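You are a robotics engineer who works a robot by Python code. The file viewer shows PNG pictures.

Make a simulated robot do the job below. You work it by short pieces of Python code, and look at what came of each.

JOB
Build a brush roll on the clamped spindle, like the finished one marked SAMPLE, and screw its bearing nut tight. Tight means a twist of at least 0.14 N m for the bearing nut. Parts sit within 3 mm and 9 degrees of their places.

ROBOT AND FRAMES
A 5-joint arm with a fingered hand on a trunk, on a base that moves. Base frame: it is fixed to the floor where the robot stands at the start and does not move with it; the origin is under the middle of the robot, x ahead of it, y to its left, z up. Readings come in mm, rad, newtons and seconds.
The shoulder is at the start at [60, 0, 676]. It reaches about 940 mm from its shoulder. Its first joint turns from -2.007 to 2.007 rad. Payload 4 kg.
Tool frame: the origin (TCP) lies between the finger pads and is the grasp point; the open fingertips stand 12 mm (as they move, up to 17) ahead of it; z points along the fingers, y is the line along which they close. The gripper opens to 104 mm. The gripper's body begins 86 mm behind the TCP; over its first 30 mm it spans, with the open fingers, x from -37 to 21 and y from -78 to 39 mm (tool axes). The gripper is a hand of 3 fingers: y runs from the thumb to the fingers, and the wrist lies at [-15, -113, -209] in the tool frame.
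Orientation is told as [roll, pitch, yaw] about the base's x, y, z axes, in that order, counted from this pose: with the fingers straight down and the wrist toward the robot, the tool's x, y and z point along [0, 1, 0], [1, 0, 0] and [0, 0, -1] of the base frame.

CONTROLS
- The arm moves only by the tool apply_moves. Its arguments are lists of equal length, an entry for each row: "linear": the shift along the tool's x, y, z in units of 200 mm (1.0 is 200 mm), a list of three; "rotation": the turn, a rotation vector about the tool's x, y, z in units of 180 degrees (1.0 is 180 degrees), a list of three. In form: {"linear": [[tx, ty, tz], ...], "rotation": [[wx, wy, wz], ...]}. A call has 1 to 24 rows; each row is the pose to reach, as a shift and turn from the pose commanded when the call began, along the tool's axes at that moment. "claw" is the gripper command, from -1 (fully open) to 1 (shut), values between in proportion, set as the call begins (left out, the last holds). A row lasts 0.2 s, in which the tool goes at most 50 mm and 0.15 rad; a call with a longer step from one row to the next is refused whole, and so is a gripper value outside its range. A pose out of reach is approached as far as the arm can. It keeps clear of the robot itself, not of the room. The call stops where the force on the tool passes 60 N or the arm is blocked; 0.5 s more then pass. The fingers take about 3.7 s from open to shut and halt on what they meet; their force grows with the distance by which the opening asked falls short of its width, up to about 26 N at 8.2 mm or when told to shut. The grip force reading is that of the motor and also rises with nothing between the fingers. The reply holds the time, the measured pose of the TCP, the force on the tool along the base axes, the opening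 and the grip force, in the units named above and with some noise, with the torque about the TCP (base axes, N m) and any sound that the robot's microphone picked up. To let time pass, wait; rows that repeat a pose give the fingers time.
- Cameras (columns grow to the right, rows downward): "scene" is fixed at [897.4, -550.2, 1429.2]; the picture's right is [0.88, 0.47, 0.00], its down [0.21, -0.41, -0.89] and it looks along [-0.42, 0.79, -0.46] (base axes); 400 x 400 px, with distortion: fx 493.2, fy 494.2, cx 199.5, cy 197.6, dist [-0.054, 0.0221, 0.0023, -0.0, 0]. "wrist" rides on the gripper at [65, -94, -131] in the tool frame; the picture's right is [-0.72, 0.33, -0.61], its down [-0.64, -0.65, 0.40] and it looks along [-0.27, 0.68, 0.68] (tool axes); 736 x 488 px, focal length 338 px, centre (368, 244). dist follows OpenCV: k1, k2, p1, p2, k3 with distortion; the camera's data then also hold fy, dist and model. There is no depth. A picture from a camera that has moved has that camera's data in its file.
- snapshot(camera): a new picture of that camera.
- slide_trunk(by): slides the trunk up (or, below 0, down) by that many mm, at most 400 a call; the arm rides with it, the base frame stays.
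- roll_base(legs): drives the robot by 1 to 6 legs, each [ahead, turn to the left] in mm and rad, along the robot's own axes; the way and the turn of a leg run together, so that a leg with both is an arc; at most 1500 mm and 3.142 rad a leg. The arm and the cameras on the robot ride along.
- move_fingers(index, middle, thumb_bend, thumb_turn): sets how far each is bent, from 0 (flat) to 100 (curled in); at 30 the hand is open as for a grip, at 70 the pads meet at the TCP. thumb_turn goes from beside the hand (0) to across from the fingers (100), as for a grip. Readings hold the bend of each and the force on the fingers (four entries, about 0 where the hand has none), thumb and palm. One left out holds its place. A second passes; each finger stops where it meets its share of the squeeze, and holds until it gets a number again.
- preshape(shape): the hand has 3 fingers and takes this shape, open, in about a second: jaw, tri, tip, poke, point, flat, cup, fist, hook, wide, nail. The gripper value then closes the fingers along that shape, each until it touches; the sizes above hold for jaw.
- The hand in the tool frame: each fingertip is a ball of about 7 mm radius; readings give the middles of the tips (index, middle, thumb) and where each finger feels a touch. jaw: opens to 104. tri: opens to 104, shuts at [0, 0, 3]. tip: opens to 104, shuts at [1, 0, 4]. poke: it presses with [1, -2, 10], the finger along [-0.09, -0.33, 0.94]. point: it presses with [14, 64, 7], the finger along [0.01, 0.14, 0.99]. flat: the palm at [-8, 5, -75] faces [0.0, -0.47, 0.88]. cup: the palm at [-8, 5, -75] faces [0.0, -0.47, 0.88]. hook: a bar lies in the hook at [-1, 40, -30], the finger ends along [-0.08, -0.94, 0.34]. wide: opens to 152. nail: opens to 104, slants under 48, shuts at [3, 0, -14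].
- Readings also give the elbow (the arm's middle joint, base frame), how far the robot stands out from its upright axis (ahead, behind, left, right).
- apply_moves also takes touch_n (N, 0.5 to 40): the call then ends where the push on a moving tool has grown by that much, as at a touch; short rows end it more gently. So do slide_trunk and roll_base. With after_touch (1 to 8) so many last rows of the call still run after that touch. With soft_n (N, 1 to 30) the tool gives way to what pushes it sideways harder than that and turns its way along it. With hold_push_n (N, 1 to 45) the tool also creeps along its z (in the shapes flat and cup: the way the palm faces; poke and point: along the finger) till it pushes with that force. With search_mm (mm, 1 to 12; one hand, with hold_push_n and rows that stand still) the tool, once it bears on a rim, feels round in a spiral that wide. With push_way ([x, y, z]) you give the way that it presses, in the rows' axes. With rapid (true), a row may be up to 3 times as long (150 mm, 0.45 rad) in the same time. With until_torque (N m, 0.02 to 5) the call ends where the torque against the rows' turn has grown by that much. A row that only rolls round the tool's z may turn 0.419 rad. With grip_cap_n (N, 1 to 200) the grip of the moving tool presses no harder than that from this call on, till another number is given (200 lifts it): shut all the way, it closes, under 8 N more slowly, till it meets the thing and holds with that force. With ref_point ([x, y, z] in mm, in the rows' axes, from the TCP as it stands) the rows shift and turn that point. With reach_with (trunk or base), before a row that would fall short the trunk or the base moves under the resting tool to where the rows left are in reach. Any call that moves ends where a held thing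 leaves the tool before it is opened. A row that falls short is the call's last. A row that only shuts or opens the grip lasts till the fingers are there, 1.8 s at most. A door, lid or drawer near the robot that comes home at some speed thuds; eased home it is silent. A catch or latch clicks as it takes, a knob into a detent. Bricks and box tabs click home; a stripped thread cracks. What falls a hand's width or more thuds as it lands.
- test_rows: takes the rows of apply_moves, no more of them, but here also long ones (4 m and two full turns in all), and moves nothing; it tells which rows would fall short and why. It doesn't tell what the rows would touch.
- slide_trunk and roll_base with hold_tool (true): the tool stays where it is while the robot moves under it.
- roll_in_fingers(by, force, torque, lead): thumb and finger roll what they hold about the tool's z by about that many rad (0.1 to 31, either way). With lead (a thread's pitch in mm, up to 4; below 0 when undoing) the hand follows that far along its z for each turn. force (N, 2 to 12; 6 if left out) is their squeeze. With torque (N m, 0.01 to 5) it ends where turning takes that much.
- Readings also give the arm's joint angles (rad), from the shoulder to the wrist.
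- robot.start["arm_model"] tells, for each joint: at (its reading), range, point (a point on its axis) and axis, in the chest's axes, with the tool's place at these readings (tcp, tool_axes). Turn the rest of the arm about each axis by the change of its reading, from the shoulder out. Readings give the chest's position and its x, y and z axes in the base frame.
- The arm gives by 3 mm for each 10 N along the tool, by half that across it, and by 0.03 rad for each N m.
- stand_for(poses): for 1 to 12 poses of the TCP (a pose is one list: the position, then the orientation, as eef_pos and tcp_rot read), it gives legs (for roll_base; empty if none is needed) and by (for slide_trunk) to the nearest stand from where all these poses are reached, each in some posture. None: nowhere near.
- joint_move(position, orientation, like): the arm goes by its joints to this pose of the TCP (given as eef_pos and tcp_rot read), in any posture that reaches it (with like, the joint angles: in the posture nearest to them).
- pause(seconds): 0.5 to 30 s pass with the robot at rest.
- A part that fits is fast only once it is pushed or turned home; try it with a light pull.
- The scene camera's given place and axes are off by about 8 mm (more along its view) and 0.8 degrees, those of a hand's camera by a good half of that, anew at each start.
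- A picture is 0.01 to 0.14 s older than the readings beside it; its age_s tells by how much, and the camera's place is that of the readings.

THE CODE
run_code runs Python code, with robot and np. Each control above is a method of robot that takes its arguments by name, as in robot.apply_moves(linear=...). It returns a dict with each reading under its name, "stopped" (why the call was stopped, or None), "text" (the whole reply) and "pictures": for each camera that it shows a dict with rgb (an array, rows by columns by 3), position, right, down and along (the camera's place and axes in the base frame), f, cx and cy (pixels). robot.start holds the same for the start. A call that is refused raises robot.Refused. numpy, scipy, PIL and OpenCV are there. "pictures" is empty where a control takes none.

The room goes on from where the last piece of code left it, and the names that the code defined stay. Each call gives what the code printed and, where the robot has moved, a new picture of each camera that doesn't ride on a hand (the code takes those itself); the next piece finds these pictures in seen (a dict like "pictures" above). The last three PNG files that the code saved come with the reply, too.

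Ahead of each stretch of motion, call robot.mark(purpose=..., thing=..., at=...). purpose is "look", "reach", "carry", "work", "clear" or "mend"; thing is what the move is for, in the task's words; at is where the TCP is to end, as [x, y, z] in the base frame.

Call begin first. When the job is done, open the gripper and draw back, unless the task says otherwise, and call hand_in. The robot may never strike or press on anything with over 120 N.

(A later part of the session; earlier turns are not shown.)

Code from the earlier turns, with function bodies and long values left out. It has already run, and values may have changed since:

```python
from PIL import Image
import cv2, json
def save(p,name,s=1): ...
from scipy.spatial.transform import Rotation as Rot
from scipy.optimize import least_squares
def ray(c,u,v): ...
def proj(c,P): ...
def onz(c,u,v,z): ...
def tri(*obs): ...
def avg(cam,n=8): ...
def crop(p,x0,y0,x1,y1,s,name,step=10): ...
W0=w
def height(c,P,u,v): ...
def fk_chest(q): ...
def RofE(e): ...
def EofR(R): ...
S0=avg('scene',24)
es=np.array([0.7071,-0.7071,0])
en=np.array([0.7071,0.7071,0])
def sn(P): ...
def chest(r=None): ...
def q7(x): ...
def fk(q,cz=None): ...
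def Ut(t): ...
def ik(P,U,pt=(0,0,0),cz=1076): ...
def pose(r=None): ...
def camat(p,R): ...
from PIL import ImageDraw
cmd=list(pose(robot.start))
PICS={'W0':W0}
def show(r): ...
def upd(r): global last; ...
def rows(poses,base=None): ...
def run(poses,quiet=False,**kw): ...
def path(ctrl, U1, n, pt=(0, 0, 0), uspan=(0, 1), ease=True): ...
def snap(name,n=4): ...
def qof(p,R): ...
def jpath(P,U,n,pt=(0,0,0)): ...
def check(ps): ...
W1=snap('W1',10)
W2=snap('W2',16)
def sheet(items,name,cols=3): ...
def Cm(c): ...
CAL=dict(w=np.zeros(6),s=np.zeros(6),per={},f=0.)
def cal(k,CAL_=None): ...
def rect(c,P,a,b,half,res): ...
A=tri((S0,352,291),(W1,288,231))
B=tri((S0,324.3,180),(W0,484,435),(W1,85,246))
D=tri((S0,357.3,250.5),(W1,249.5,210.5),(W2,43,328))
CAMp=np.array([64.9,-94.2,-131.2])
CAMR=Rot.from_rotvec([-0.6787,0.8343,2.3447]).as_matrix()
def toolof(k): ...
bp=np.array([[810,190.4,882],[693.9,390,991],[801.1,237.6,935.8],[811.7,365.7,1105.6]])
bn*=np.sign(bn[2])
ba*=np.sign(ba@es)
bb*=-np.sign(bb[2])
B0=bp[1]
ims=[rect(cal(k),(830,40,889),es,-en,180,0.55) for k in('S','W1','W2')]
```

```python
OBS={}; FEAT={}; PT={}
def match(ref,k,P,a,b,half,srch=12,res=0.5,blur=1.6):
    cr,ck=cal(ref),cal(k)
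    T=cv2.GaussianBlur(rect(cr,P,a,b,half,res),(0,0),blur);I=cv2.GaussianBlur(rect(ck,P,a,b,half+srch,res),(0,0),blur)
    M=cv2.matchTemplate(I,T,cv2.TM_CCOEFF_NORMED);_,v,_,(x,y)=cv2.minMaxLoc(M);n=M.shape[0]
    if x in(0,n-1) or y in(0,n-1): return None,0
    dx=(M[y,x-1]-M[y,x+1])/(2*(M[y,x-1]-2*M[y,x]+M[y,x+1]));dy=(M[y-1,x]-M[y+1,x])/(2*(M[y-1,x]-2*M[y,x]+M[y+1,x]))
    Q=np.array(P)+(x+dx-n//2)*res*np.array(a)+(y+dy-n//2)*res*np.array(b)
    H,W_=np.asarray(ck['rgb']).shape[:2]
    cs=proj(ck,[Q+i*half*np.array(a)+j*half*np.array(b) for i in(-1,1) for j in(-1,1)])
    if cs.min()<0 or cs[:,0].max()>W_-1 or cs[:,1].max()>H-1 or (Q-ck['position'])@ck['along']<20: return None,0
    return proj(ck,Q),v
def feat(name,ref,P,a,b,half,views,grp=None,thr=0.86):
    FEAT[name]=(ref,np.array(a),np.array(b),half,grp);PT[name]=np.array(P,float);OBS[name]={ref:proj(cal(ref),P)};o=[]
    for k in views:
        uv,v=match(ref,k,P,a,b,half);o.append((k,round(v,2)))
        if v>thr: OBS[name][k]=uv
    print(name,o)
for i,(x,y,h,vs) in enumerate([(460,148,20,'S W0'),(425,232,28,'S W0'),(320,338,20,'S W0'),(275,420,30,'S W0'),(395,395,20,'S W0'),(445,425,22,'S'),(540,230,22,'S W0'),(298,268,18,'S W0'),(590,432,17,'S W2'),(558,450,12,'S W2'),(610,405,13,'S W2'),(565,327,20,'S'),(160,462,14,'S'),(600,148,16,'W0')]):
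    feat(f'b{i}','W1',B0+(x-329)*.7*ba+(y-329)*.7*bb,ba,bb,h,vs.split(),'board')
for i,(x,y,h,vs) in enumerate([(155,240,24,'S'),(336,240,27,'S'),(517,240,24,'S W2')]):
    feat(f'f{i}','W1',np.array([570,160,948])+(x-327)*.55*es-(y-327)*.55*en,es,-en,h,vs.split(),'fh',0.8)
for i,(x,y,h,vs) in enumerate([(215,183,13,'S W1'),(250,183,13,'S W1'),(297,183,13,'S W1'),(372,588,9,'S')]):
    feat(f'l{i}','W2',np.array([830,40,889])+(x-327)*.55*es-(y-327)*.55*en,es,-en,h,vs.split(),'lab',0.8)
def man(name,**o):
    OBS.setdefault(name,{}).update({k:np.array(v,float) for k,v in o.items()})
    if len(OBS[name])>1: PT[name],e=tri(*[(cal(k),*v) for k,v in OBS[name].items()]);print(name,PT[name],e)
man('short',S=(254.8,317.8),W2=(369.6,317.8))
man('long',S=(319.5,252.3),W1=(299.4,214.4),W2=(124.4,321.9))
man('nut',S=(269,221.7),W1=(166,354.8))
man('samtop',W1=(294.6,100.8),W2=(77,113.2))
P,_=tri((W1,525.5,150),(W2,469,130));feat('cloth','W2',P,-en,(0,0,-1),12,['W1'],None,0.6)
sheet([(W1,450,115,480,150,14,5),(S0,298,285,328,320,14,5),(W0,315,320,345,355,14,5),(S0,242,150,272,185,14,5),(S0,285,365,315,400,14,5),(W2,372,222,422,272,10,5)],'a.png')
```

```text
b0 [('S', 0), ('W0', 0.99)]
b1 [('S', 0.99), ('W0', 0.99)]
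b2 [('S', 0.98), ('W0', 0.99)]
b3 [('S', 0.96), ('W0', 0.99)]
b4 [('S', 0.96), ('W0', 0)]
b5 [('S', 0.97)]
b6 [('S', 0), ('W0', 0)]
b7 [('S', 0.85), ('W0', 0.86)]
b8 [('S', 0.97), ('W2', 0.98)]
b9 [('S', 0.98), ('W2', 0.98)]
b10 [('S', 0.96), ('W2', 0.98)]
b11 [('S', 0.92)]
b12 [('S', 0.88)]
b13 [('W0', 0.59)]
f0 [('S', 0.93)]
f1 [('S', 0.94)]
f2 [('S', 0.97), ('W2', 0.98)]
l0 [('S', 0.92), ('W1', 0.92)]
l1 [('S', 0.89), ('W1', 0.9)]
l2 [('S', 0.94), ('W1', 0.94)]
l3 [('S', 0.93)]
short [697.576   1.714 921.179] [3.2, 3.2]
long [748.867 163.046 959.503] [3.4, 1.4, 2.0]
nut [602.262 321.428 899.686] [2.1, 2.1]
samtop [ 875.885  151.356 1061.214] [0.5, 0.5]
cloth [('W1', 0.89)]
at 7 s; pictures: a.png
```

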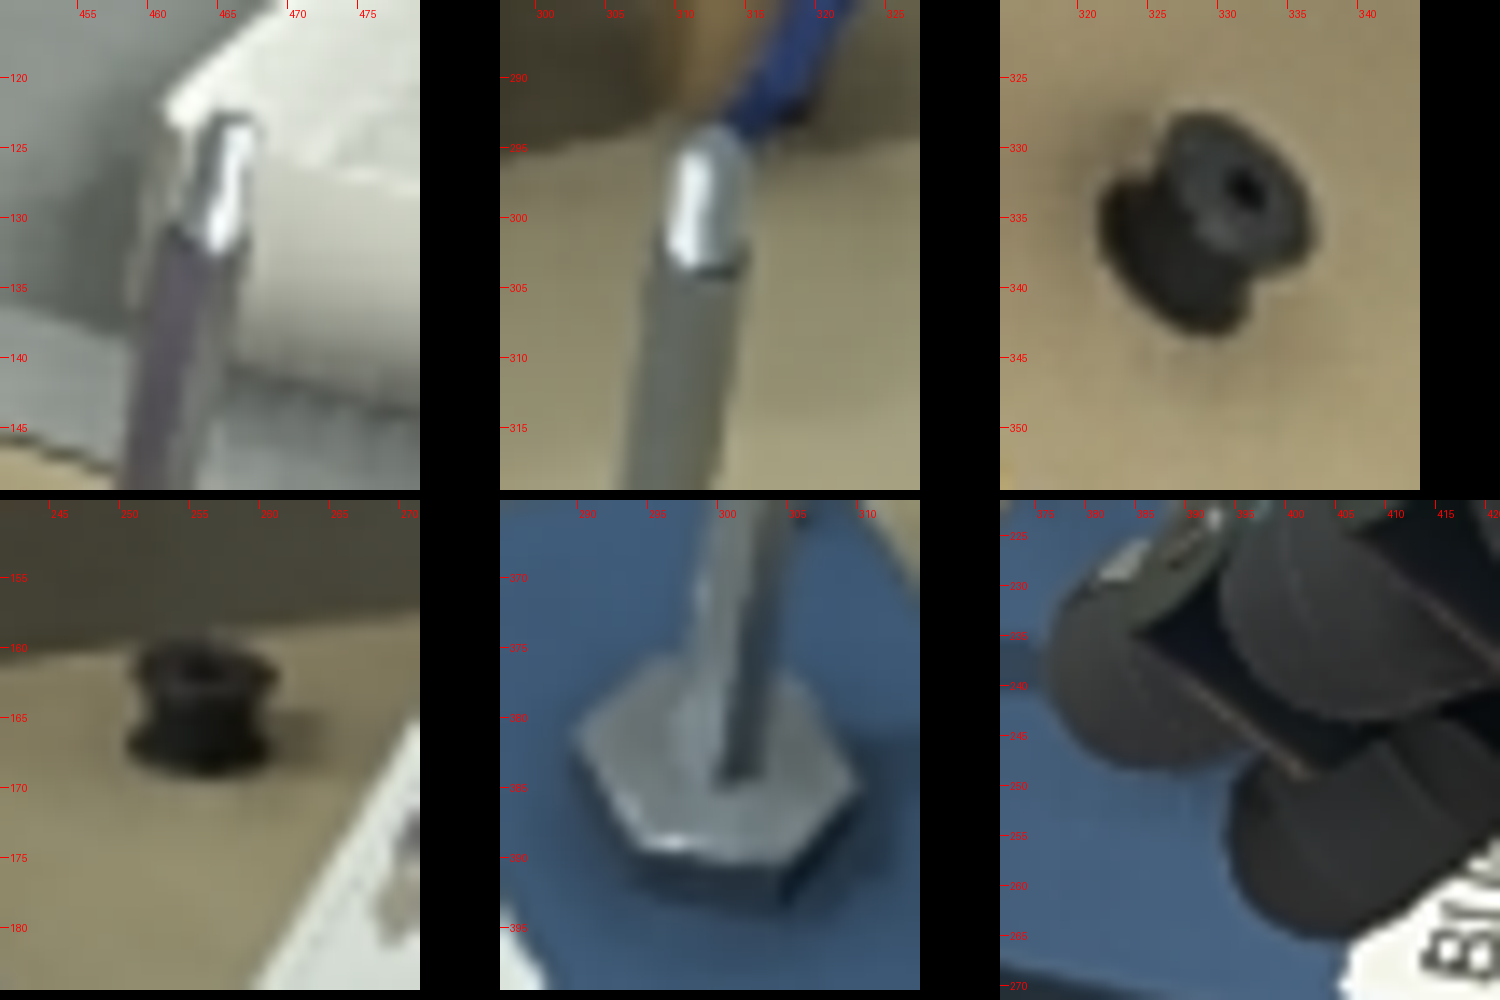

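```python
man('tip',S=(312.7,294.6),W1=(465.8,123.0),W2=(389.8,96.9))
man('shoulder',S=(312.2,302.3),W1=(464.4,131.5),W2=(389.9,111.3))
man('pul',S=(255.9,161.6),W0=(331.7,333.2))
OBS['spb']={'S':np.array([299.8,383.0])};PT['spb']=np.array([795,-70,896.])
SIG=dict(tip=.5,shoulder=.5,samtop=.7,nut=.5,cloth=.6)
TIPS=[(np.array([6.3,58,3.4]),(387.4,237.5)),(np.array([-11,58.9,3.6]),(405.1,254.6))]
def toolcam(K=None):
    return cal(camat(np.zeros(3),np.eye(3)),K)
def BA(sp=0.3,sr=0.001,st=1.5,verbose=True):
    names=[n for n in OBS if len(OBS[n])>1 or n=='spb'];views=sorted({k for n in names for k in OBS[n] if k!='S'})
    def unpack(x):
        K=dict(w=x[:6],s=x[6:12],f=x[12],per={k:x[13+6*i:19+6*i] for i,k in enumerate(views)});return K,x[13+6*len(views):].reshape(-1,3)
    idx={k:[i for i,n in enumerate(names) if k in OBS[n]] for k in views+['S']}
    uv={k:np.array([OBS[names[i]][k] for i in idx[k]]) for k in idx};sg={k:np.array([SIG.get(names[i],.3) for i in idx[k]])[:,None] for k in idx}
    def f(x):
        K,X=unpack(x);r=[]
        for k in idx: r.append(((proj(cal(k,K),X[idx[k]])-uv[k])/sg[k]).ravel())
        r+= [K['w'][:3]/4,K['w'][3:]/.007,K['s'][:3]/10,K['s'][3:]/.014,[K['f']/0.5]]
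        for k in views: r+=[K['per'][k][:3]/sp,K['per'][k][3:]/sr]
        for g in('fh','lab'):
            z=X[[i for i,n in enumerate(names) if n in FEAT and FEAT[n][4]==g],2];r.append((z-z.mean())/.2)
        t=X[names.index('tip')]
        r+=[(X[names.index(n)]-t)[:2]/.05 for n in('shoulder','spb')]
        tc=toolcam(K)
        for P,u in TIPS: r.append((proj(tc,P)-u)/st)
        return np.concatenate(r)
    x0=np.r_[CAL['w'],CAL['s'],CAL['f'],np.concatenate([CAL['per'].get(k,np.zeros(6)) for k in views]),np.concatenate([PT[n] for n in names])]
    s=least_squares(f,x0,x_scale='jac',loss='soft_l1',f_scale=2);K,X=unpack(s.x);CAL.update(K)
    for n,P in zip(names,X): PT[n]=P
    sd=np.sqrt(np.diag(np.linalg.inv(s.jac.T@s.jac)));Ks,Xs=unpack(sd)
    print('cost',round(s.cost,1),len(s.fun),len(x0),'w',K['w'],Ks['w'],'s',K['s'],'f',round(K['f'],2))
    if verbose:
        for k in idx:
            e=np.linalg.norm(np.atleast_2d(proj(cal(k),X[idx[k]]))-uv[k],axis=1);print(k,len(e),round(float(np.sqrt((e**2).mean())),2),[(names[idx[k][i]],round(float(e[i]),1)) for i in np.where(e>.9)[0]],K['per'].get(k))
    for n in('tip','shoulder','spb','short','long','nut','pul','samtop','l0','f0'):
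        if n in names: print(n,PT[n],Xs[names.index(n)])
BA(st=100);BA()
print([proj(toolcam(),P)-u for P,u in TIPS])
```

```text
tip [ 794.389  -72.636 1050.764] [5.4, 2.3, 3.1]
shoulder [ 794.656  -72.744 1039.003] [5.8, 3.0, 2.8]
pul [453.285 620.962 897.887] [1.3, 1.3]
cost 6.6 182 115 w [-2.269 -4.698 -1.05  -0.004 -0.001 -0.001] [2.473 2.247 2.651 0.003 0.003 0.003] s [-7.746  6.77  -6.805  0.005  0.005 -0.01 ] f 0.14
W0 6 0.12 [] [-0.021  0.02  -0.031 -0.     0.     0.   ]
W1 24 0.12 [] [ 0.07  -0.106  0.065 -0.    -0.    -0.001]
W2 14 0.09 [] [-0.047  0.096 -0.031  0.     0.     0.   ]
S 24 0.16 [] None
tip [ 796.688  -73.193 1051.516] [3.046 2.147 3.179]
shoulder [ 796.69   -73.193 1039.832] [3.046 2.147 3.2  ]
spb [796.689 -73.193 901.75 ] [3.046 2.147 3.561]
short [699.724   0.412 920.285] [2.587 1.976 3.476]
long [750.115 163.688 961.514] [2.74  2.475 3.355]
nut [602.809 322.083 901.632] [2.417 2.672 3.718]
pul [450.409 623.033 898.195] [2.54  3.791 3.675]
samtop [ 878.635  153.121 1063.865] [4.796 2.942 3.255]
l0 [841.577 140.352 894.687] [3.109 2.471 3.48 ]
f0 [540.018 263.509 949.588] [2.035 2.37  3.427]
cost 6.8 182 115 w [-2.618 -4.725 -1.027 -0.003 -0.001 -0.001] [0.836 0.785 1.746 0.002 0.002 0.002] s [-7.234  6.565 -7.057  0.005  0.004 -0.01 ] f 0.14
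W0 6 0.12 [] [-0.018  0.02  -0.028 -0.     0.     0.   ]
W1 24 0.12 [] [ 0.063 -0.109  0.064 -0.    -0.    -0.001]
W2 14 0.09 [] [-0.044  0.098 -0.034  0.     0.     0.   ]
S 24 0.16 [] None
tip [ 797.055  -72.966 1051.549] [1.755 1.229 1.667]
shoulder [ 797.056  -72.966 1039.86 ] [1.756 1.229 1.688]
spb [797.056 -72.966 901.681] [1.755 1.23  2.045]
short [700.028   0.633 920.22 ] [1.483 0.876 1.863]
long [750.397 164.008 961.443] [1.858 0.924 1.716]
nut [602.992 322.407 901.499] [1.957 1.268 2.137]
pul [450.423 623.482 897.96 ] [2.479 2.462 1.992]
samtop [ 878.955  153.486 1063.862] [4.244 1.541 1.937]
l0 [841.905 140.652 894.616] [2.078 1.061 1.945]
f0 [540.175 263.811 949.496] [1.604 0.882 1.701]
[array([-0.733,  0.226]), array([ 0.636, -0.299])]
at 7 s; pictures: none, as the robot has not moved
```

```python
ex=np.array([1.,0,0]);ey=np.array([0,1.,0]);ez=np.array([0,0,1.])
def hexfit(c,P,a=ex,b=ey,af=8.8,rad=7.8,th0=None):
    # fit a hexagon to the picture on the plane (P,a,b); angle = direction of a corner from a toward b
    P=np.array(P,float);n=np.cross(a,b);u0=proj(c,P);rr=int(rad*c['f']/((P-c['position'])@c['along'])*1.6)+3
    U,V=np.meshgrid(np.arange(int(u0[0])-rr,int(u0[0])+rr+1),np.arange(int(u0[1])-rr,int(u0[1])+rr+1))
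    def back(U,V):
        D=((U-c['cx'])/c['f'])[...,None]*c['right']+((V-c['cy'])/c['f'])[...,None]*c['down']+c['along']
        X=c['position']+D*(((P-c['position'])@n)/(D@n))[...,None]-P;return X@a,X@b
    x,y=back(U,V);m=np.hypot(x,y)<rad;g=np.asarray(c['rgb'],float)[V,U].mean(-1)
    ss=4;Uf,Vf=np.meshgrid(U[0,0]-.5+(np.arange(U.shape[1]*ss)+.5)/ss,V[0,0]-.5+(np.arange(U.shape[0]*ss)+.5)/ss);xf,yf=back(Uf,Vf)
    def f(p):
        d=np.max([(xf-p[0])*np.cos(p[2]+np.pi/6+k*np.pi/3)+(yf-p[1])*np.sin(p[2]+np.pi/6+k*np.pi/3) for k in range(6)],0)-p[3]/2
        M=cv2.GaussianBlur(1/(1+np.exp(np.clip(d/.08,-50,50))),(0,0),1.6).reshape(U.shape[0],ss,U.shape[1],ss).mean((1,3))[m]
        A=np.stack([M,M*x[m],M*y[m],1-M,(1-M)*x[m],(1-M)*y[m]],1);return A@np.linalg.lstsq(A,g[m],rcond=None)[0]-g[m]
    s=min((least_squares(f,[0,0,t,af],diff_step=None,x_scale=[1,1,.2,1]) for t in ([0.01,.35,.7] if th0 is None else [np.radians(th0)])),key=lambda s:s.cost)
    return P+s.x[0]*a+s.x[1]*b,round(np.degrees(s.x[2])%60,1),round(s.x[3],2),round(float(np.sqrt(np.mean(s.fun**2))),1)
print('short',hexfit(cal('W2'),PT['short']))
print('long',hexfit(cal('W2'),PT['long']),hexfit(cal('W1'),PT['long']))
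print('nut',hexfit(cal('W1'),PT['nut'],af=24,rad=16))
c=cal('S')
for uv in[(289.6,381.2),(294.6,389),(304.8,390.5),(310.2,384.6)]:
    d=onz(c,*uv,PT['spb'][2])-PT['spb'];print('base corner',np.degrees(np.arctan2(d[1],d[0]))%60,np.linalg.norm(d))
c=cal('W2');d=onz(c,428.5,279,894.6)-onz(c,350.3,263,894.6);print('plate edge',np.degrees(np.arctan2(d[1],d[0])))
d=onz(c,236.5,247,894.6)-onz(c,184,307,894.6);print('sample plate edge',np.degrees(np.arctan2(d[1],d[0])))
import matplotlib;matplotlib.use('Agg');import matplotlib.pyplot as plt
```

```text
short (array([700.026,   0.678, 920.22 ]), np.float64(6.7), np.float64(8.14), 7.3)
long (array([750.424, 163.926, 961.443]), np.float64(8.1), np.float64(8.47), 7.5) (array([750.363, 164.182, 961.443]), np.float64(13.1), np.float64(7.97), 6.4)
nut (array([603.094, 322.28 , 901.499]), np.float64(35.1), np.float64(23.6), 9.2)
base corner 14.888420097633059 13.694684842533379
base corner 17.54479131436858 13.506268101877936
base corner 17.402108888572293 13.573228091483838
base corner 16.55899195150753 14.033305344497396
plate edge -134.42750437652754
sample plate edge -43.63284367923956
Traceback (most recent call last):
  File "code15", line 26, in <module>
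    import matplotlib;matplotlib.use('Agg');import matplotlib.pyplot as plt
    ^^^^^^^^^^^^^^^^^
ModuleNotFoundError: No module named 'matplotlib'
at 7 s; pictures: none, as the robot has not moved
```

```python
def side(c,P,z0,z1,half=25,res=.125):
    v=np.array(P,float)-c['position'];v[2]=0;v/=np.linalg.norm(v);a=np.array([v[1],-v[0],0])
    X,Z=np.meshgrid(np.arange(-half,half+1e-6,res),np.arange(z1,z0,-res));Q=np.array([P[0],P[1],0])+X.reshape(-1,1)*a+Z.reshape(-1,1)*ez
    uv=proj(c,Q).reshape(X.shape+(2,)).astype('float32');return cv2.remap(np.asarray(c['rgb'],'float32'),uv[...,0],uv[...,1],cv2.INTER_CUBIC),np.degrees(np.arctan2(-v[1],-v[0]))
for k,z0,z1 in(('W2',950,1000),('W1',950,1000),('S',940,1010)):
    I,az=side(cal(k),PT['tip'],z0,z1,7,.25);print(k,'az to cam',az);print(np.round(I.mean(0).mean(-1)).astype(int).tolist())
    for th in(15,45): print(th,[round(4.62*np.sin(np.radians(th+60*j-az)),2) for j in range(6) if np.cos(np.radians(th+60*j-az))>-0.5])
def unroll(c,P,z0,z1,r=15):
    A,Z=np.meshgrid(np.radians(np.arange(90,330,.25)),np.arange(z1,z0,-.25));Q=np.stack([P[0]+r*np.cos(A),P[1]+r*np.sin(A),Z],-1).reshape(-1,3)
    uv=proj(c,Q).reshape(A.shape+(2,)).astype('float32');return cv2.remap(np.asarray(c['rgb'],'float32'),uv[...,0],uv[...,1],cv2.INTER_CUBIC)
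c=cal('W2')
I=np.vstack([unroll(c,PT['samtop'],961.7,1041.7,17),unroll(c,PT['long'],881.4,961.4,17),unroll(c,PT['samtop'],901.7,942.2,17),unroll(c,PT['short'],879.7,920.2,17)])
im=Image.fromarray(np.clip(I,0,255).astype('uint8'));d=ImageDraw.Draw(im)
for a in range(90,330,15): d.line([(a-90)*4,0,(a-90)*4,im.height],fill='red');d.text(((a-90)*4+2,2),str(a),fill='red')
im.save('a.png')
```

```text
W2 az to cam 152.50136282537179
[156, 157, 158, 159, 161, 164, 165, 162, 154, 140, 122, 105, 91, 83, 80, 80, 81, 82, 84, 86, 87, 87, 87, 87, 87, 86, 85, 85, 86, 88, 92, 97, 102, 106, 108, 108, 108, 106, 104, 102, 101, 103, 108, 116, 127, 140, 151, 159, 163, 166, 166, 164, 162, 161, 161, 161, 161]
15 [np.float64(-4.51), np.float64(-1.39), np.float64(3.12), np.float64(4.51)]
45 [np.float64(-4.41), np.float64(-3.41), np.float64(1.0), np.float64(4.41)]
W1 az to cam 152.90632598067336
[156, 157, 159, 160, 161, 161, 161, 158, 154, 147, 140, 130, 121, 112, 104, 97, 92, 89, 88, 87, 87, 88, 88, 89, 90, 90, 91, 92, 93, 94, 96, 98, 100, 101, 102, 103, 104, 103, 103, 103, 104, 106, 110, 116, 124, 133, 141, 149, 156, 161, 164, 165, 165, 164, 163, 162, 161]
15 [np.float64(-4.52), np.float64(-1.42), np.float64(3.1), np.float64(4.52)]
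45 [np.float64(-4.4), np.float64(-3.43), np.float64(0.97), np.float64(4.4)]
S az to cam -78.63072417107769
[151, 152, 152, 152, 153, 153, 154, 154, 153, 151, 148, 143, 136, 128, 121, 114, 108, 105, 103, 102, 102, 103, 103, 104, 104, 105, 104, 104, 103, 101, 100, 98, 96, 95, 94, 92, 91, 91, 90, 90, 91, 93, 97, 103, 110, 118, 127, 135, 142, 147, 150, 152, 152, 152, 151, 151, 150]
15 [np.float64(4.61), np.float64(-4.61), np.float64(-2.05), np.float64(2.56)]
45 [np.float64(-4.14), np.float64(-3.85), np.float64(0.29), np.float64(4.14)]
at 7 s; pictures: a.png
```

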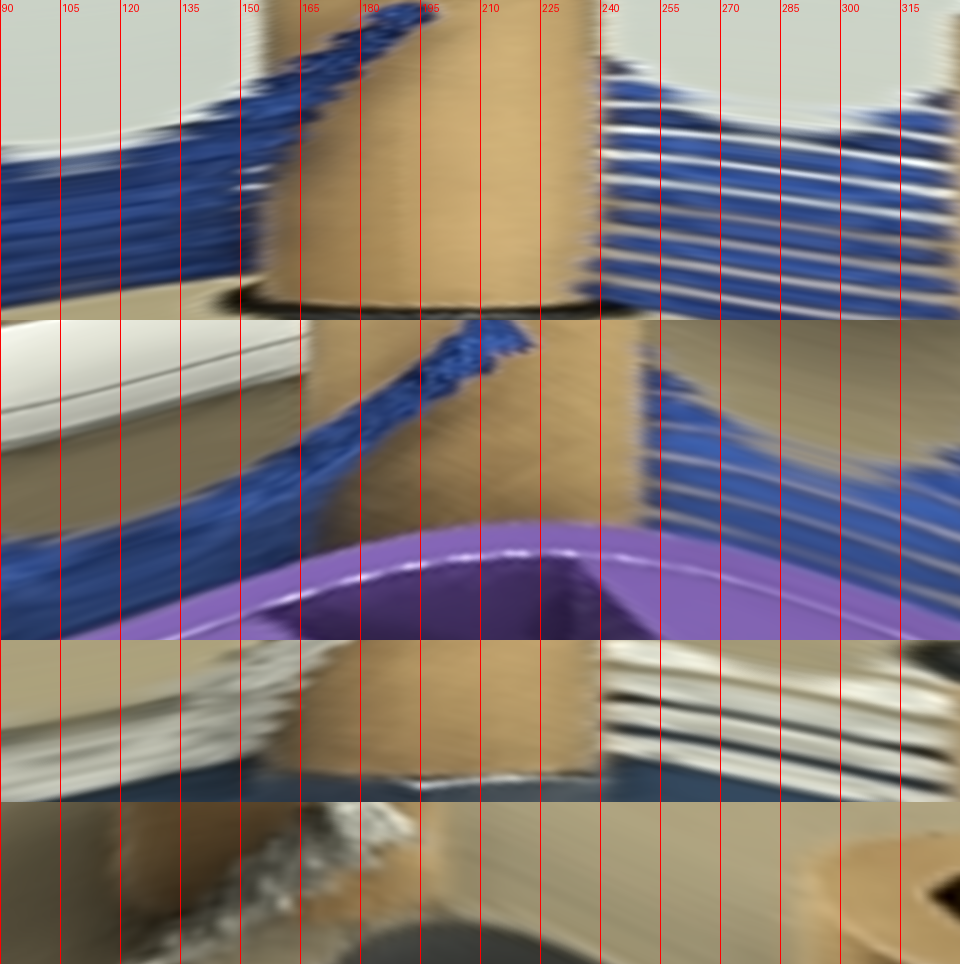

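```python
HEX=45.6
for az in(90,97,103,108):
  for dz in(50,-100):
    a=np.radians(az);P=np.array([60+780*np.cos(a),780*np.sin(a),676+dz]);ps=jpath(P,Ut(40),8)
    print(az,dz,qof(*ps[-1]),robot.test_rows(**rows(ps))['text'].split('\n')[0])
def yawat(P,U,b,pt=(0,0,0),cz=846):
    # yaw of the closing line for a stand b=(x,y,heading)
    Q=Rot.from_euler('z',b[2]).as_matrix();Pl=Q.T@(np.array(P,float)-[b[0],b[1],0]);c,A=chest();Pl=A@Pl*[1,1,0]+[c[0],c[1],P[2]]
    p,R,q,e=ik(Pl,U,pt,cz);R=Q@A.T@R;return round(np.degrees(np.arctan2(R[1,1],R[0,1])),1),round(e,1),round(np.degrees(-q[0]))
for d in(-50,0,50,100,150,200,250,300,400,500):
    b=(d*.7071,-d*.7071,-np.pi/4)
    print(d,[yawat(P,Ut(45),b,cz=cz) for P,cz in((PT['short']-10*ez,676),(PT['tip']+40*ez,900),(PT['long'],900),(PT['pul'],900))],yawat(PT['nut'],Ut(0),b,cz=1000),yawat(PT['tip']+25*ez,Ut(0),b,cz=1076))
```

```text
90 50 [-1.523  0.686  0.     1.097  0.     0.447  0.948] every row is in reach
90 -100 [-1.523  0.828  0.     1.285  0.     0.116  0.948] every row is in reach
97 50 [-1.645  0.686  0.     1.097  0.     0.447  0.948] every row is in reach
97 -100 [-1.645  0.828  0.     1.285  0.     0.116  0.948] every row is in reach
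103 50 [-1.75   0.686  0.     1.097  0.     0.447  0.948] every row is in reach
103 -100 [-1.75   0.828  0.     1.285  0.     0.116  0.948] every row is in reach
108 50 [-1.837  0.686  0.     1.097  0.     0.446  0.948] would fall short: row 8 (row 8: the arm would meet the robot's body; short by 27.0 mm and 0.035 rad; the last pose is in reach with the trunk moved by 150.0 mm; with reach_with the robot looks for a place from which the rows are in reach)
108 -100 [-1.837  0.828  0.     1.285  0.     0.116  0.948] every row is in reach
-50 [(np.float64(-45.7), np.float64(0.0), 42), (np.float64(-50.7), np.float64(0.0), 37), (np.float64(-33.1), np.float64(0.0), 55), (np.float64(8.9), np.float64(0.0), 97)] (np.float64(27.7), np.float64(0.0), 73) (np.float64(-6.0), np.float64(10.2), 39)
0 [(np.float64(-42.7), np.float64(0.0), 45), (np.float64(-48.4), np.float64(0.0), 40), (np.float64(-29.9), np.float64(0.0), 58), (np.float64(12.5), np.float64(0.0), 101)] (np.float64(31.8), np.float64(0.0), 77) (np.float64(-3.5), np.float64(0.0), 42)
50 [(np.float64(-39.5), np.float64(0.0), 49), (np.float64(-45.8), np.float64(0.0), 42), (np.float64(-26.4), np.float64(0.0), 62), (np.float64(16.1), np.float64(0.0), 104)] (np.float64(36.0), np.float64(0.0), 81) (np.float64(-0.8), np.float64(0.0), 44)
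100 [(np.float64(-35.8), np.float64(0.0), 52), (np.float64(-43.0), np.float64(0.0), 45), (np.float64(-22.8), np.float64(0.0), 65), (np.float64(19.5), np.float64(0.0), 108)] (np.float64(40.3), np.float64(0.0), 85) (np.float64(2.1), np.float64(0.0), 47)
150 [(np.float64(-31.9), np.float64(0.0), 56), (np.float64(-39.9), np.float64(0.0), 48), (np.float64(-19.0), np.float64(0.0), 69), (np.float64(22.8), np.float64(0.0), 111)] (np.float64(44.7), np.float64(0.0), 90) (np.float64(5.3), np.float64(0.0), 50)
200 [(np.float64(-27.5), np.float64(0.0), 61), (np.float64(-36.4), np.float64(0.0), 52), (np.float64(-14.9), np.float64(0.0), 73), (np.float64(26.0), np.float64(0.0), 114)] (np.float64(49.1), np.float64(0.0), 94) (np.float64(8.9), np.float64(0.0), 54)
250 [(np.float64(-22.7), np.float64(0.0), 65), (np.float64(-32.6), np.float64(0.0), 56), (np.float64(-10.7), np.float64(0.0), 77), (np.float64(29.0), np.float64(0.0), 117)] (np.float64(53.4), np.float64(0.0), 98) (np.float64(12.8), np.float64(0.0), 58)
300 [(np.float64(-17.6), np.float64(0.0), 71), (np.float64(-28.5), np.float64(0.0), 60), (np.float64(-6.4), np.float64(0.0), 82), (np.float64(31.5), np.float64(19.5), 120)] (np.float64(57.6), np.float64(0.0), 103) (np.float64(17.0), np.float64(0.0), 62)
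400 [(np.float64(-6.6), np.float64(0.0), 82), (np.float64(-19.1), np.float64(0.0), 69), (np.float64(2.5), np.float64(0.0), 91), (np.float64(36.1), np.float64(69.6), 125)] (np.float64(65.6), np.float64(0.0), 111) (np.float64(26.5), np.float64(0.0), 72)
500 [(np.float64(5.0), np.float64(0.0), 93), (np.float64(-8.6), np.float64(0.0), 80), (np.float64(11.2), np.float64(0.0), 99), (np.float64(40.0), np.float64(127.1), 130)] (np.float64(72.8), np.float64(0.0), 118) (np.float64(37.2), np.float64(0.0), 82)
at 7 s; pictures: scene
```

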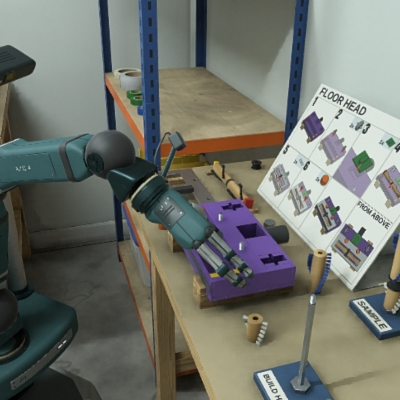

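```python
HD=np.radians(-40)
for d in(0,20,200,220,240):
    b=(d*np.cos(HD),d*np.sin(HD),HD)
    print(d,[float(yawat(P,Ut(45),b,cz=cz)[0]) for P,cz in((PT['short']-10*ez,676),(PT['tip']+40*ez,900))])
print([sn(onz(cal('W1'),u,v,0)) for u,v in((420,440),(540,370),(620,480),(400,485))],[sn(onz(cal('W2'),u,v,0)) for u,v in((490,400),(540,370),(620,480),(480,485))])
robot.mark(purpose='reach',thing='short roll piece with white bristles',at=[700,0,908])
r=upd(robot.roll_base(legs=[[0,float(HD)],[220,0]],hold_tool=True));print(r['text'])
cmd[:]=pose(r)
W3=snap('W3',8);save(W3,'a.png',2)
```

```text
0 [-43.1, -48.7]
20 [-41.9, -47.8]
200 [-28.8, -37.8]
220 [-27.0, -36.4]
240 [-25.1, -35.0]
[array([573.3  , 422.888,   0.   ]), array([1054.38 ,  159.292,    0.   ]), array([ 830.874, -140.167,    0.   ]), array([428.339, 413.716,   0.   ])] [array([898.835, 283.566,   0.   ]), array([1055.601,  131.901,    0.   ]), array([786.517, -67.203,   0.   ]), array([652.55 , 288.761,   0.   ])]
time: 8.4
eef_pos: [643.1, 20.2, 1007.2]
tcp_rot: [0.79, 0.001, -0.78]
wrist_force: [0.0, 0.2, 0.7]
moment: [0.03, 0.02, 0.01]
gripper_width: 103.5
grip_force: 0.0
shape: jaw
bend: [30.0, 30.0, 30.0, 97.0]
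finger forces: [0.0, 0.0, 0.0, 0.1, 0.1, 0.0]
fingertips: [[6.5, 57.2, 3.4], [-11.0, 58.9, 3.6], [-0.5, -59.2, 1.7]]
joint angles: [-0.086, 0.066, 0.0, 1.236, 0.0, 0.866, 1.035]
elbow: [117.1, -8.6, 1012.3]
trunk travel left (down, up): [-189.0, 801.0]
robot x, y, heading: [1.6, -1.8, -0.104]
stands out: [700.0, 286.0, 326.0, 326.0]
chest position: [0.0, -0.3, 675.5]
chest axes: [[0.9943, -0.1067, 0.0001], [0.1067, 0.9943, -0.0001], [-0.0001, 0.0001, 1.0]]
cut short: leg 1
at 8 s; pictures: scene, a.png
```

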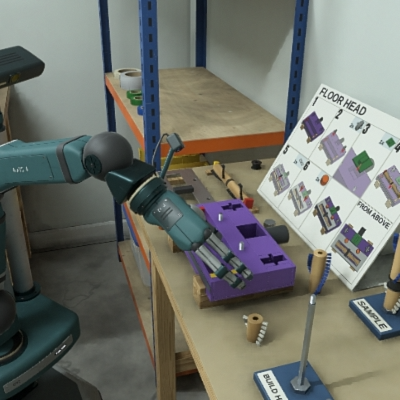

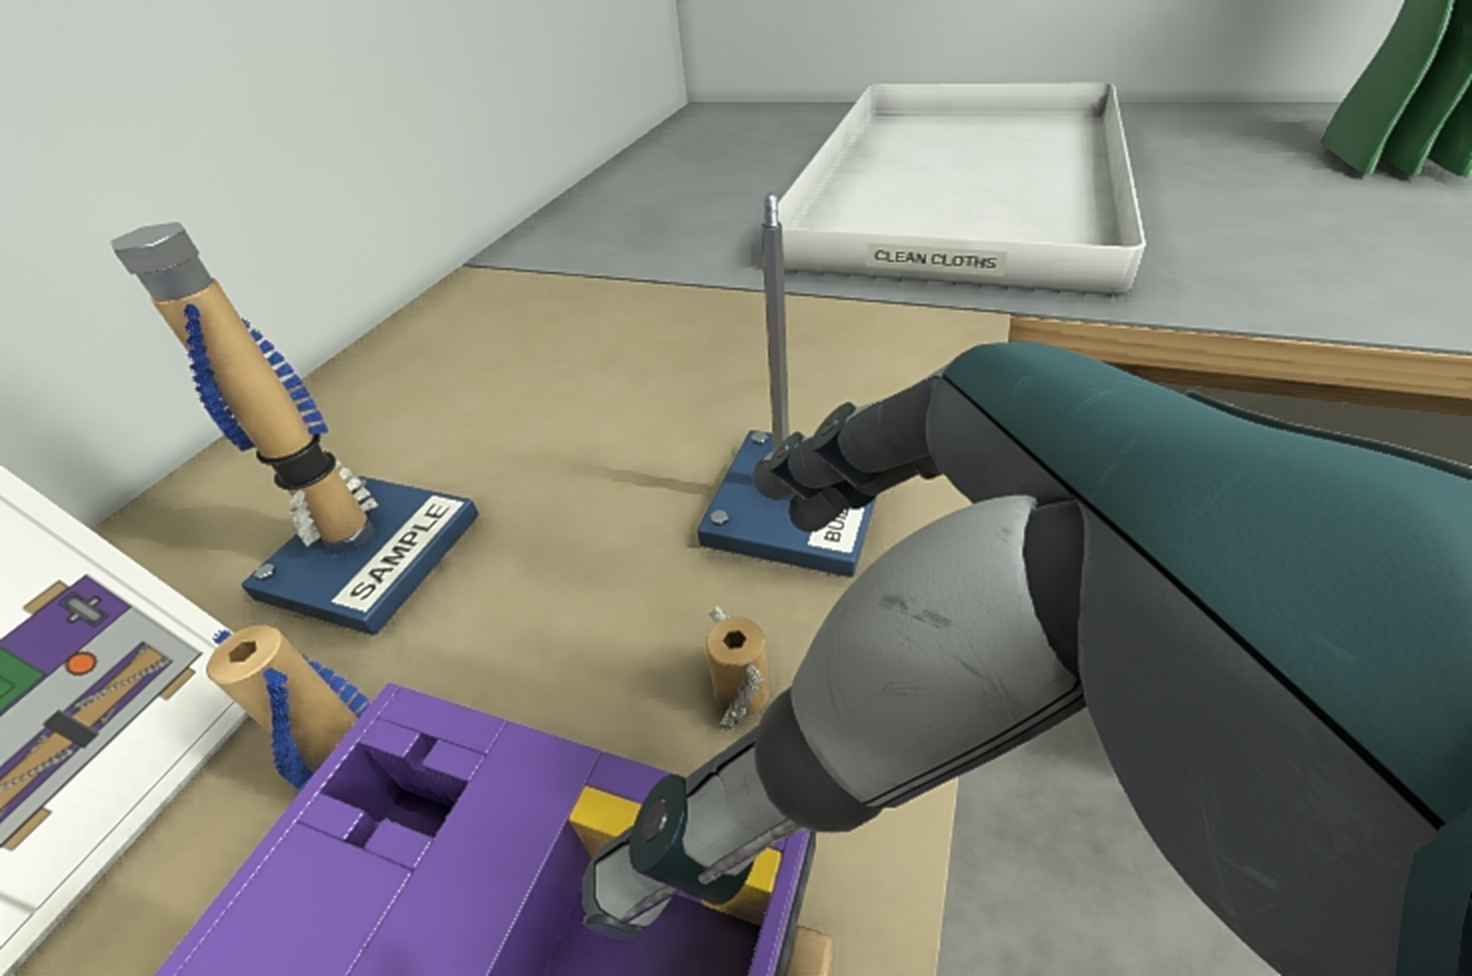

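```python
print(r['stopped'])
robot.mark(purpose='reach',thing='short roll piece with white bristles',at=[700,0,914])
r=upd(robot.preshape(shape='tip'));show(r)
W3=snap('W3',8);save(W3,'a.png',2);print(toolof('W3')[0],EofR(toolof('W3')[1]))
S3=avg('scene',6);crop(S3,150,190,290,350,7,'b.png')
```

```text
None
{'stopped': None, 'time': 9.3, 'eef_pos': [643.7, 19.8, 1006.8], 'tcp_rot': [0.792, 0.0, -0.776], 'wrist_force': [-0.2, 0.4, -0.2], 'moment': [-0.02, -0.02, 0.0], 'gripper_width': 97.7, 'grip_force': 0.0, 'finger forces': [0.1, 0.0, 0.0, 0.0, 0.0, 0.1], 'fingertips': [[-0.1, 58.2, 1.8], [-8.1, -3.3, -41.5], [-0.5, -59.2, 1.7]], 'bend': [31.0, 90.0, 30.0, 97.0], 'joint angles': [-0.087, 0.066, 0.0, 1.236, 0.0, 0.866, 1.035], 'chest position': [0.0, -0.3, 675.5]}
[ 644.575   19.486 1006.105] [ 0.791 -0.    -0.78 ]
at 12 s; pictures: scene, a.png, b.png
```

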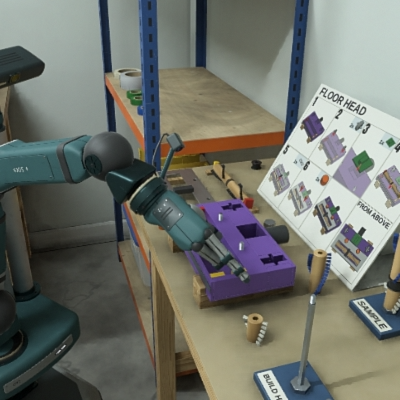

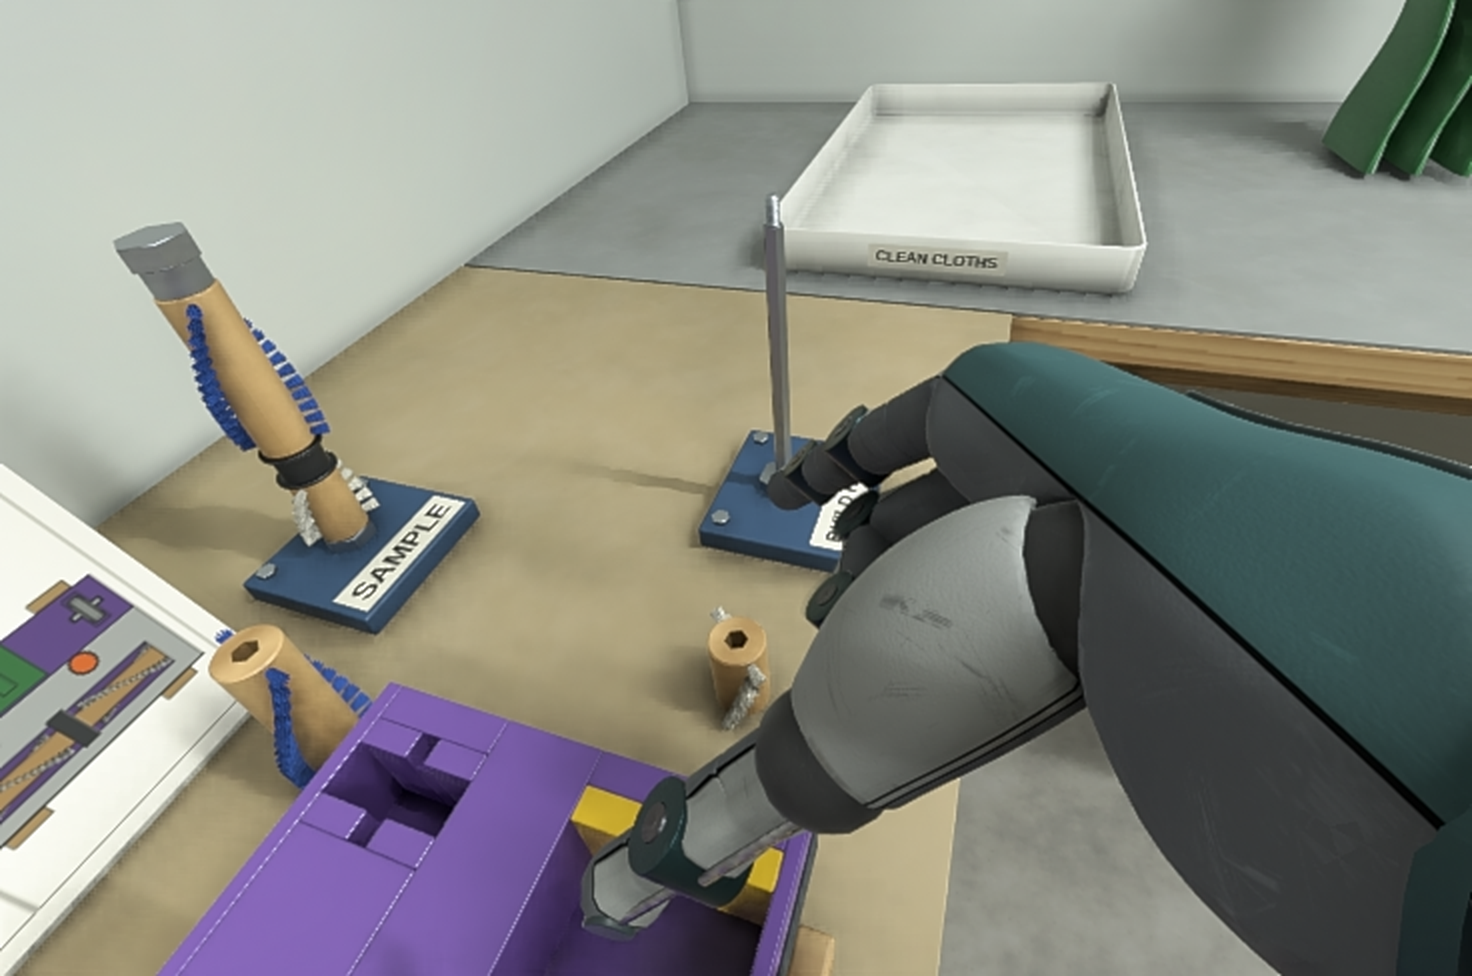

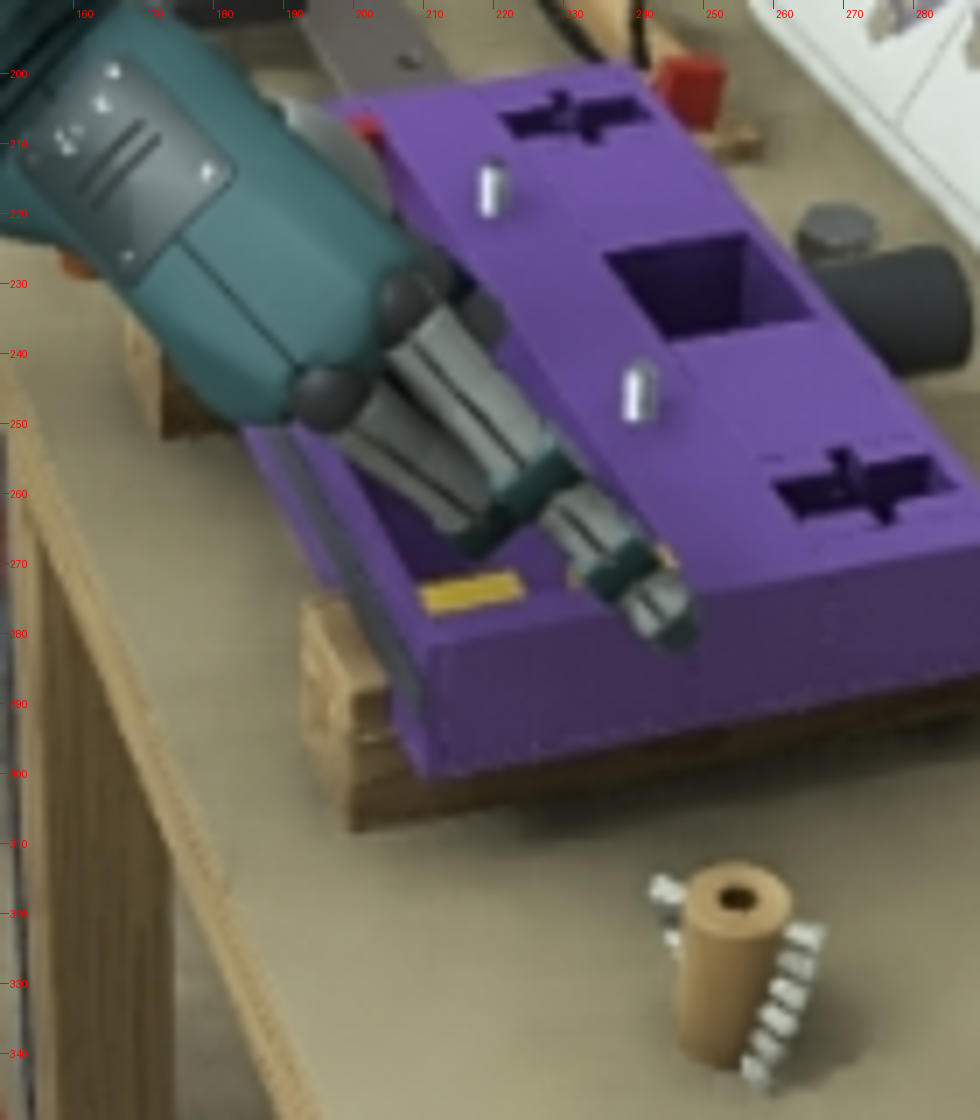

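```python
PIN=np.array([0,0,3.])
cmd[:]=toolof('W3')
def az(R): return np.degrees(np.arctan2(R[1,1],R[0,1]))
for t in(12,13,14,15,30,32): print(t,az(ik((700,.6,906),Ut(t),PIN,676)[1]),az(ik((797,-73,1080),Ut(t),PIN,900)[1]))
ps=path([(700,0.6,990),(700,0.6,936)],Ut(14),10,PIN)
if check(ps):
    r=run(ps,claw=-0.15)
    W4=snap('W4',8);print(toolof('W4')[0],EofR(toolof('W4')[1]));save(W4,'a.png',2)
    print(proj(cal('W4'),PT['short']))
    S4=avg('scene',6);crop(S4,170,230,310,370,7,'b.png')
```

```text
12 -17.151002397528394 -23.249816772955697
13 -18.418814437518012 -24.472264501997152
14 -19.664568533180205 -25.66804820423296
15 -20.887367113256907 -26.83672945915519
30 -36.186462067115066 -41.534425667185744
32 -37.7924901506202 -43.132960480295175
13.3 0.099 every row is in reach
fingertips at the last pose, as now bent (base frame): [[754.0, -19.0, 937.0], [689.0, -18.0, 982.0], [643.0, 21.0, 937.0]]
{'stopped': None, 'time': 16.3, 'eef_pos': [699.9, 1.4, 940.2], 'tcp_rot': [0.244, 0.001, -0.346], 'wrist_force': [0.0, -0.1, -0.4], 'moment': [-0.02, -0.02, 0.0], 'gripper_width': 58.4, 'grip_force': 0.1, 'finger forces': [0.0, 0.0, 0.1, 0.0, 0.0, 0.1], 'fingertips': [[0.9, 37.6, 4.5], [-9.3, -4.2, -47.4], [-0.2, -38.4, 3.2]], 'bend': [47.0, 93.0, 47.0, 100.0], 'joint angles': [-0.075, 0.572, 0.0, 0.517, 0.0, 1.37, 0.394], 'chest position': [0.0, -0.3, 675.5]}
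{"joints allow a turn about the tool's z of": [0.0, 0.0]}
cmd [699.756  -0.083 938.911] [ 0.244  0.    -0.343]
[699.936   0.21  939.303] [ 0.245  0.002 -0.344]
[351.491 329.275]
at 16 s; pictures: scene, a.png, b.png
```

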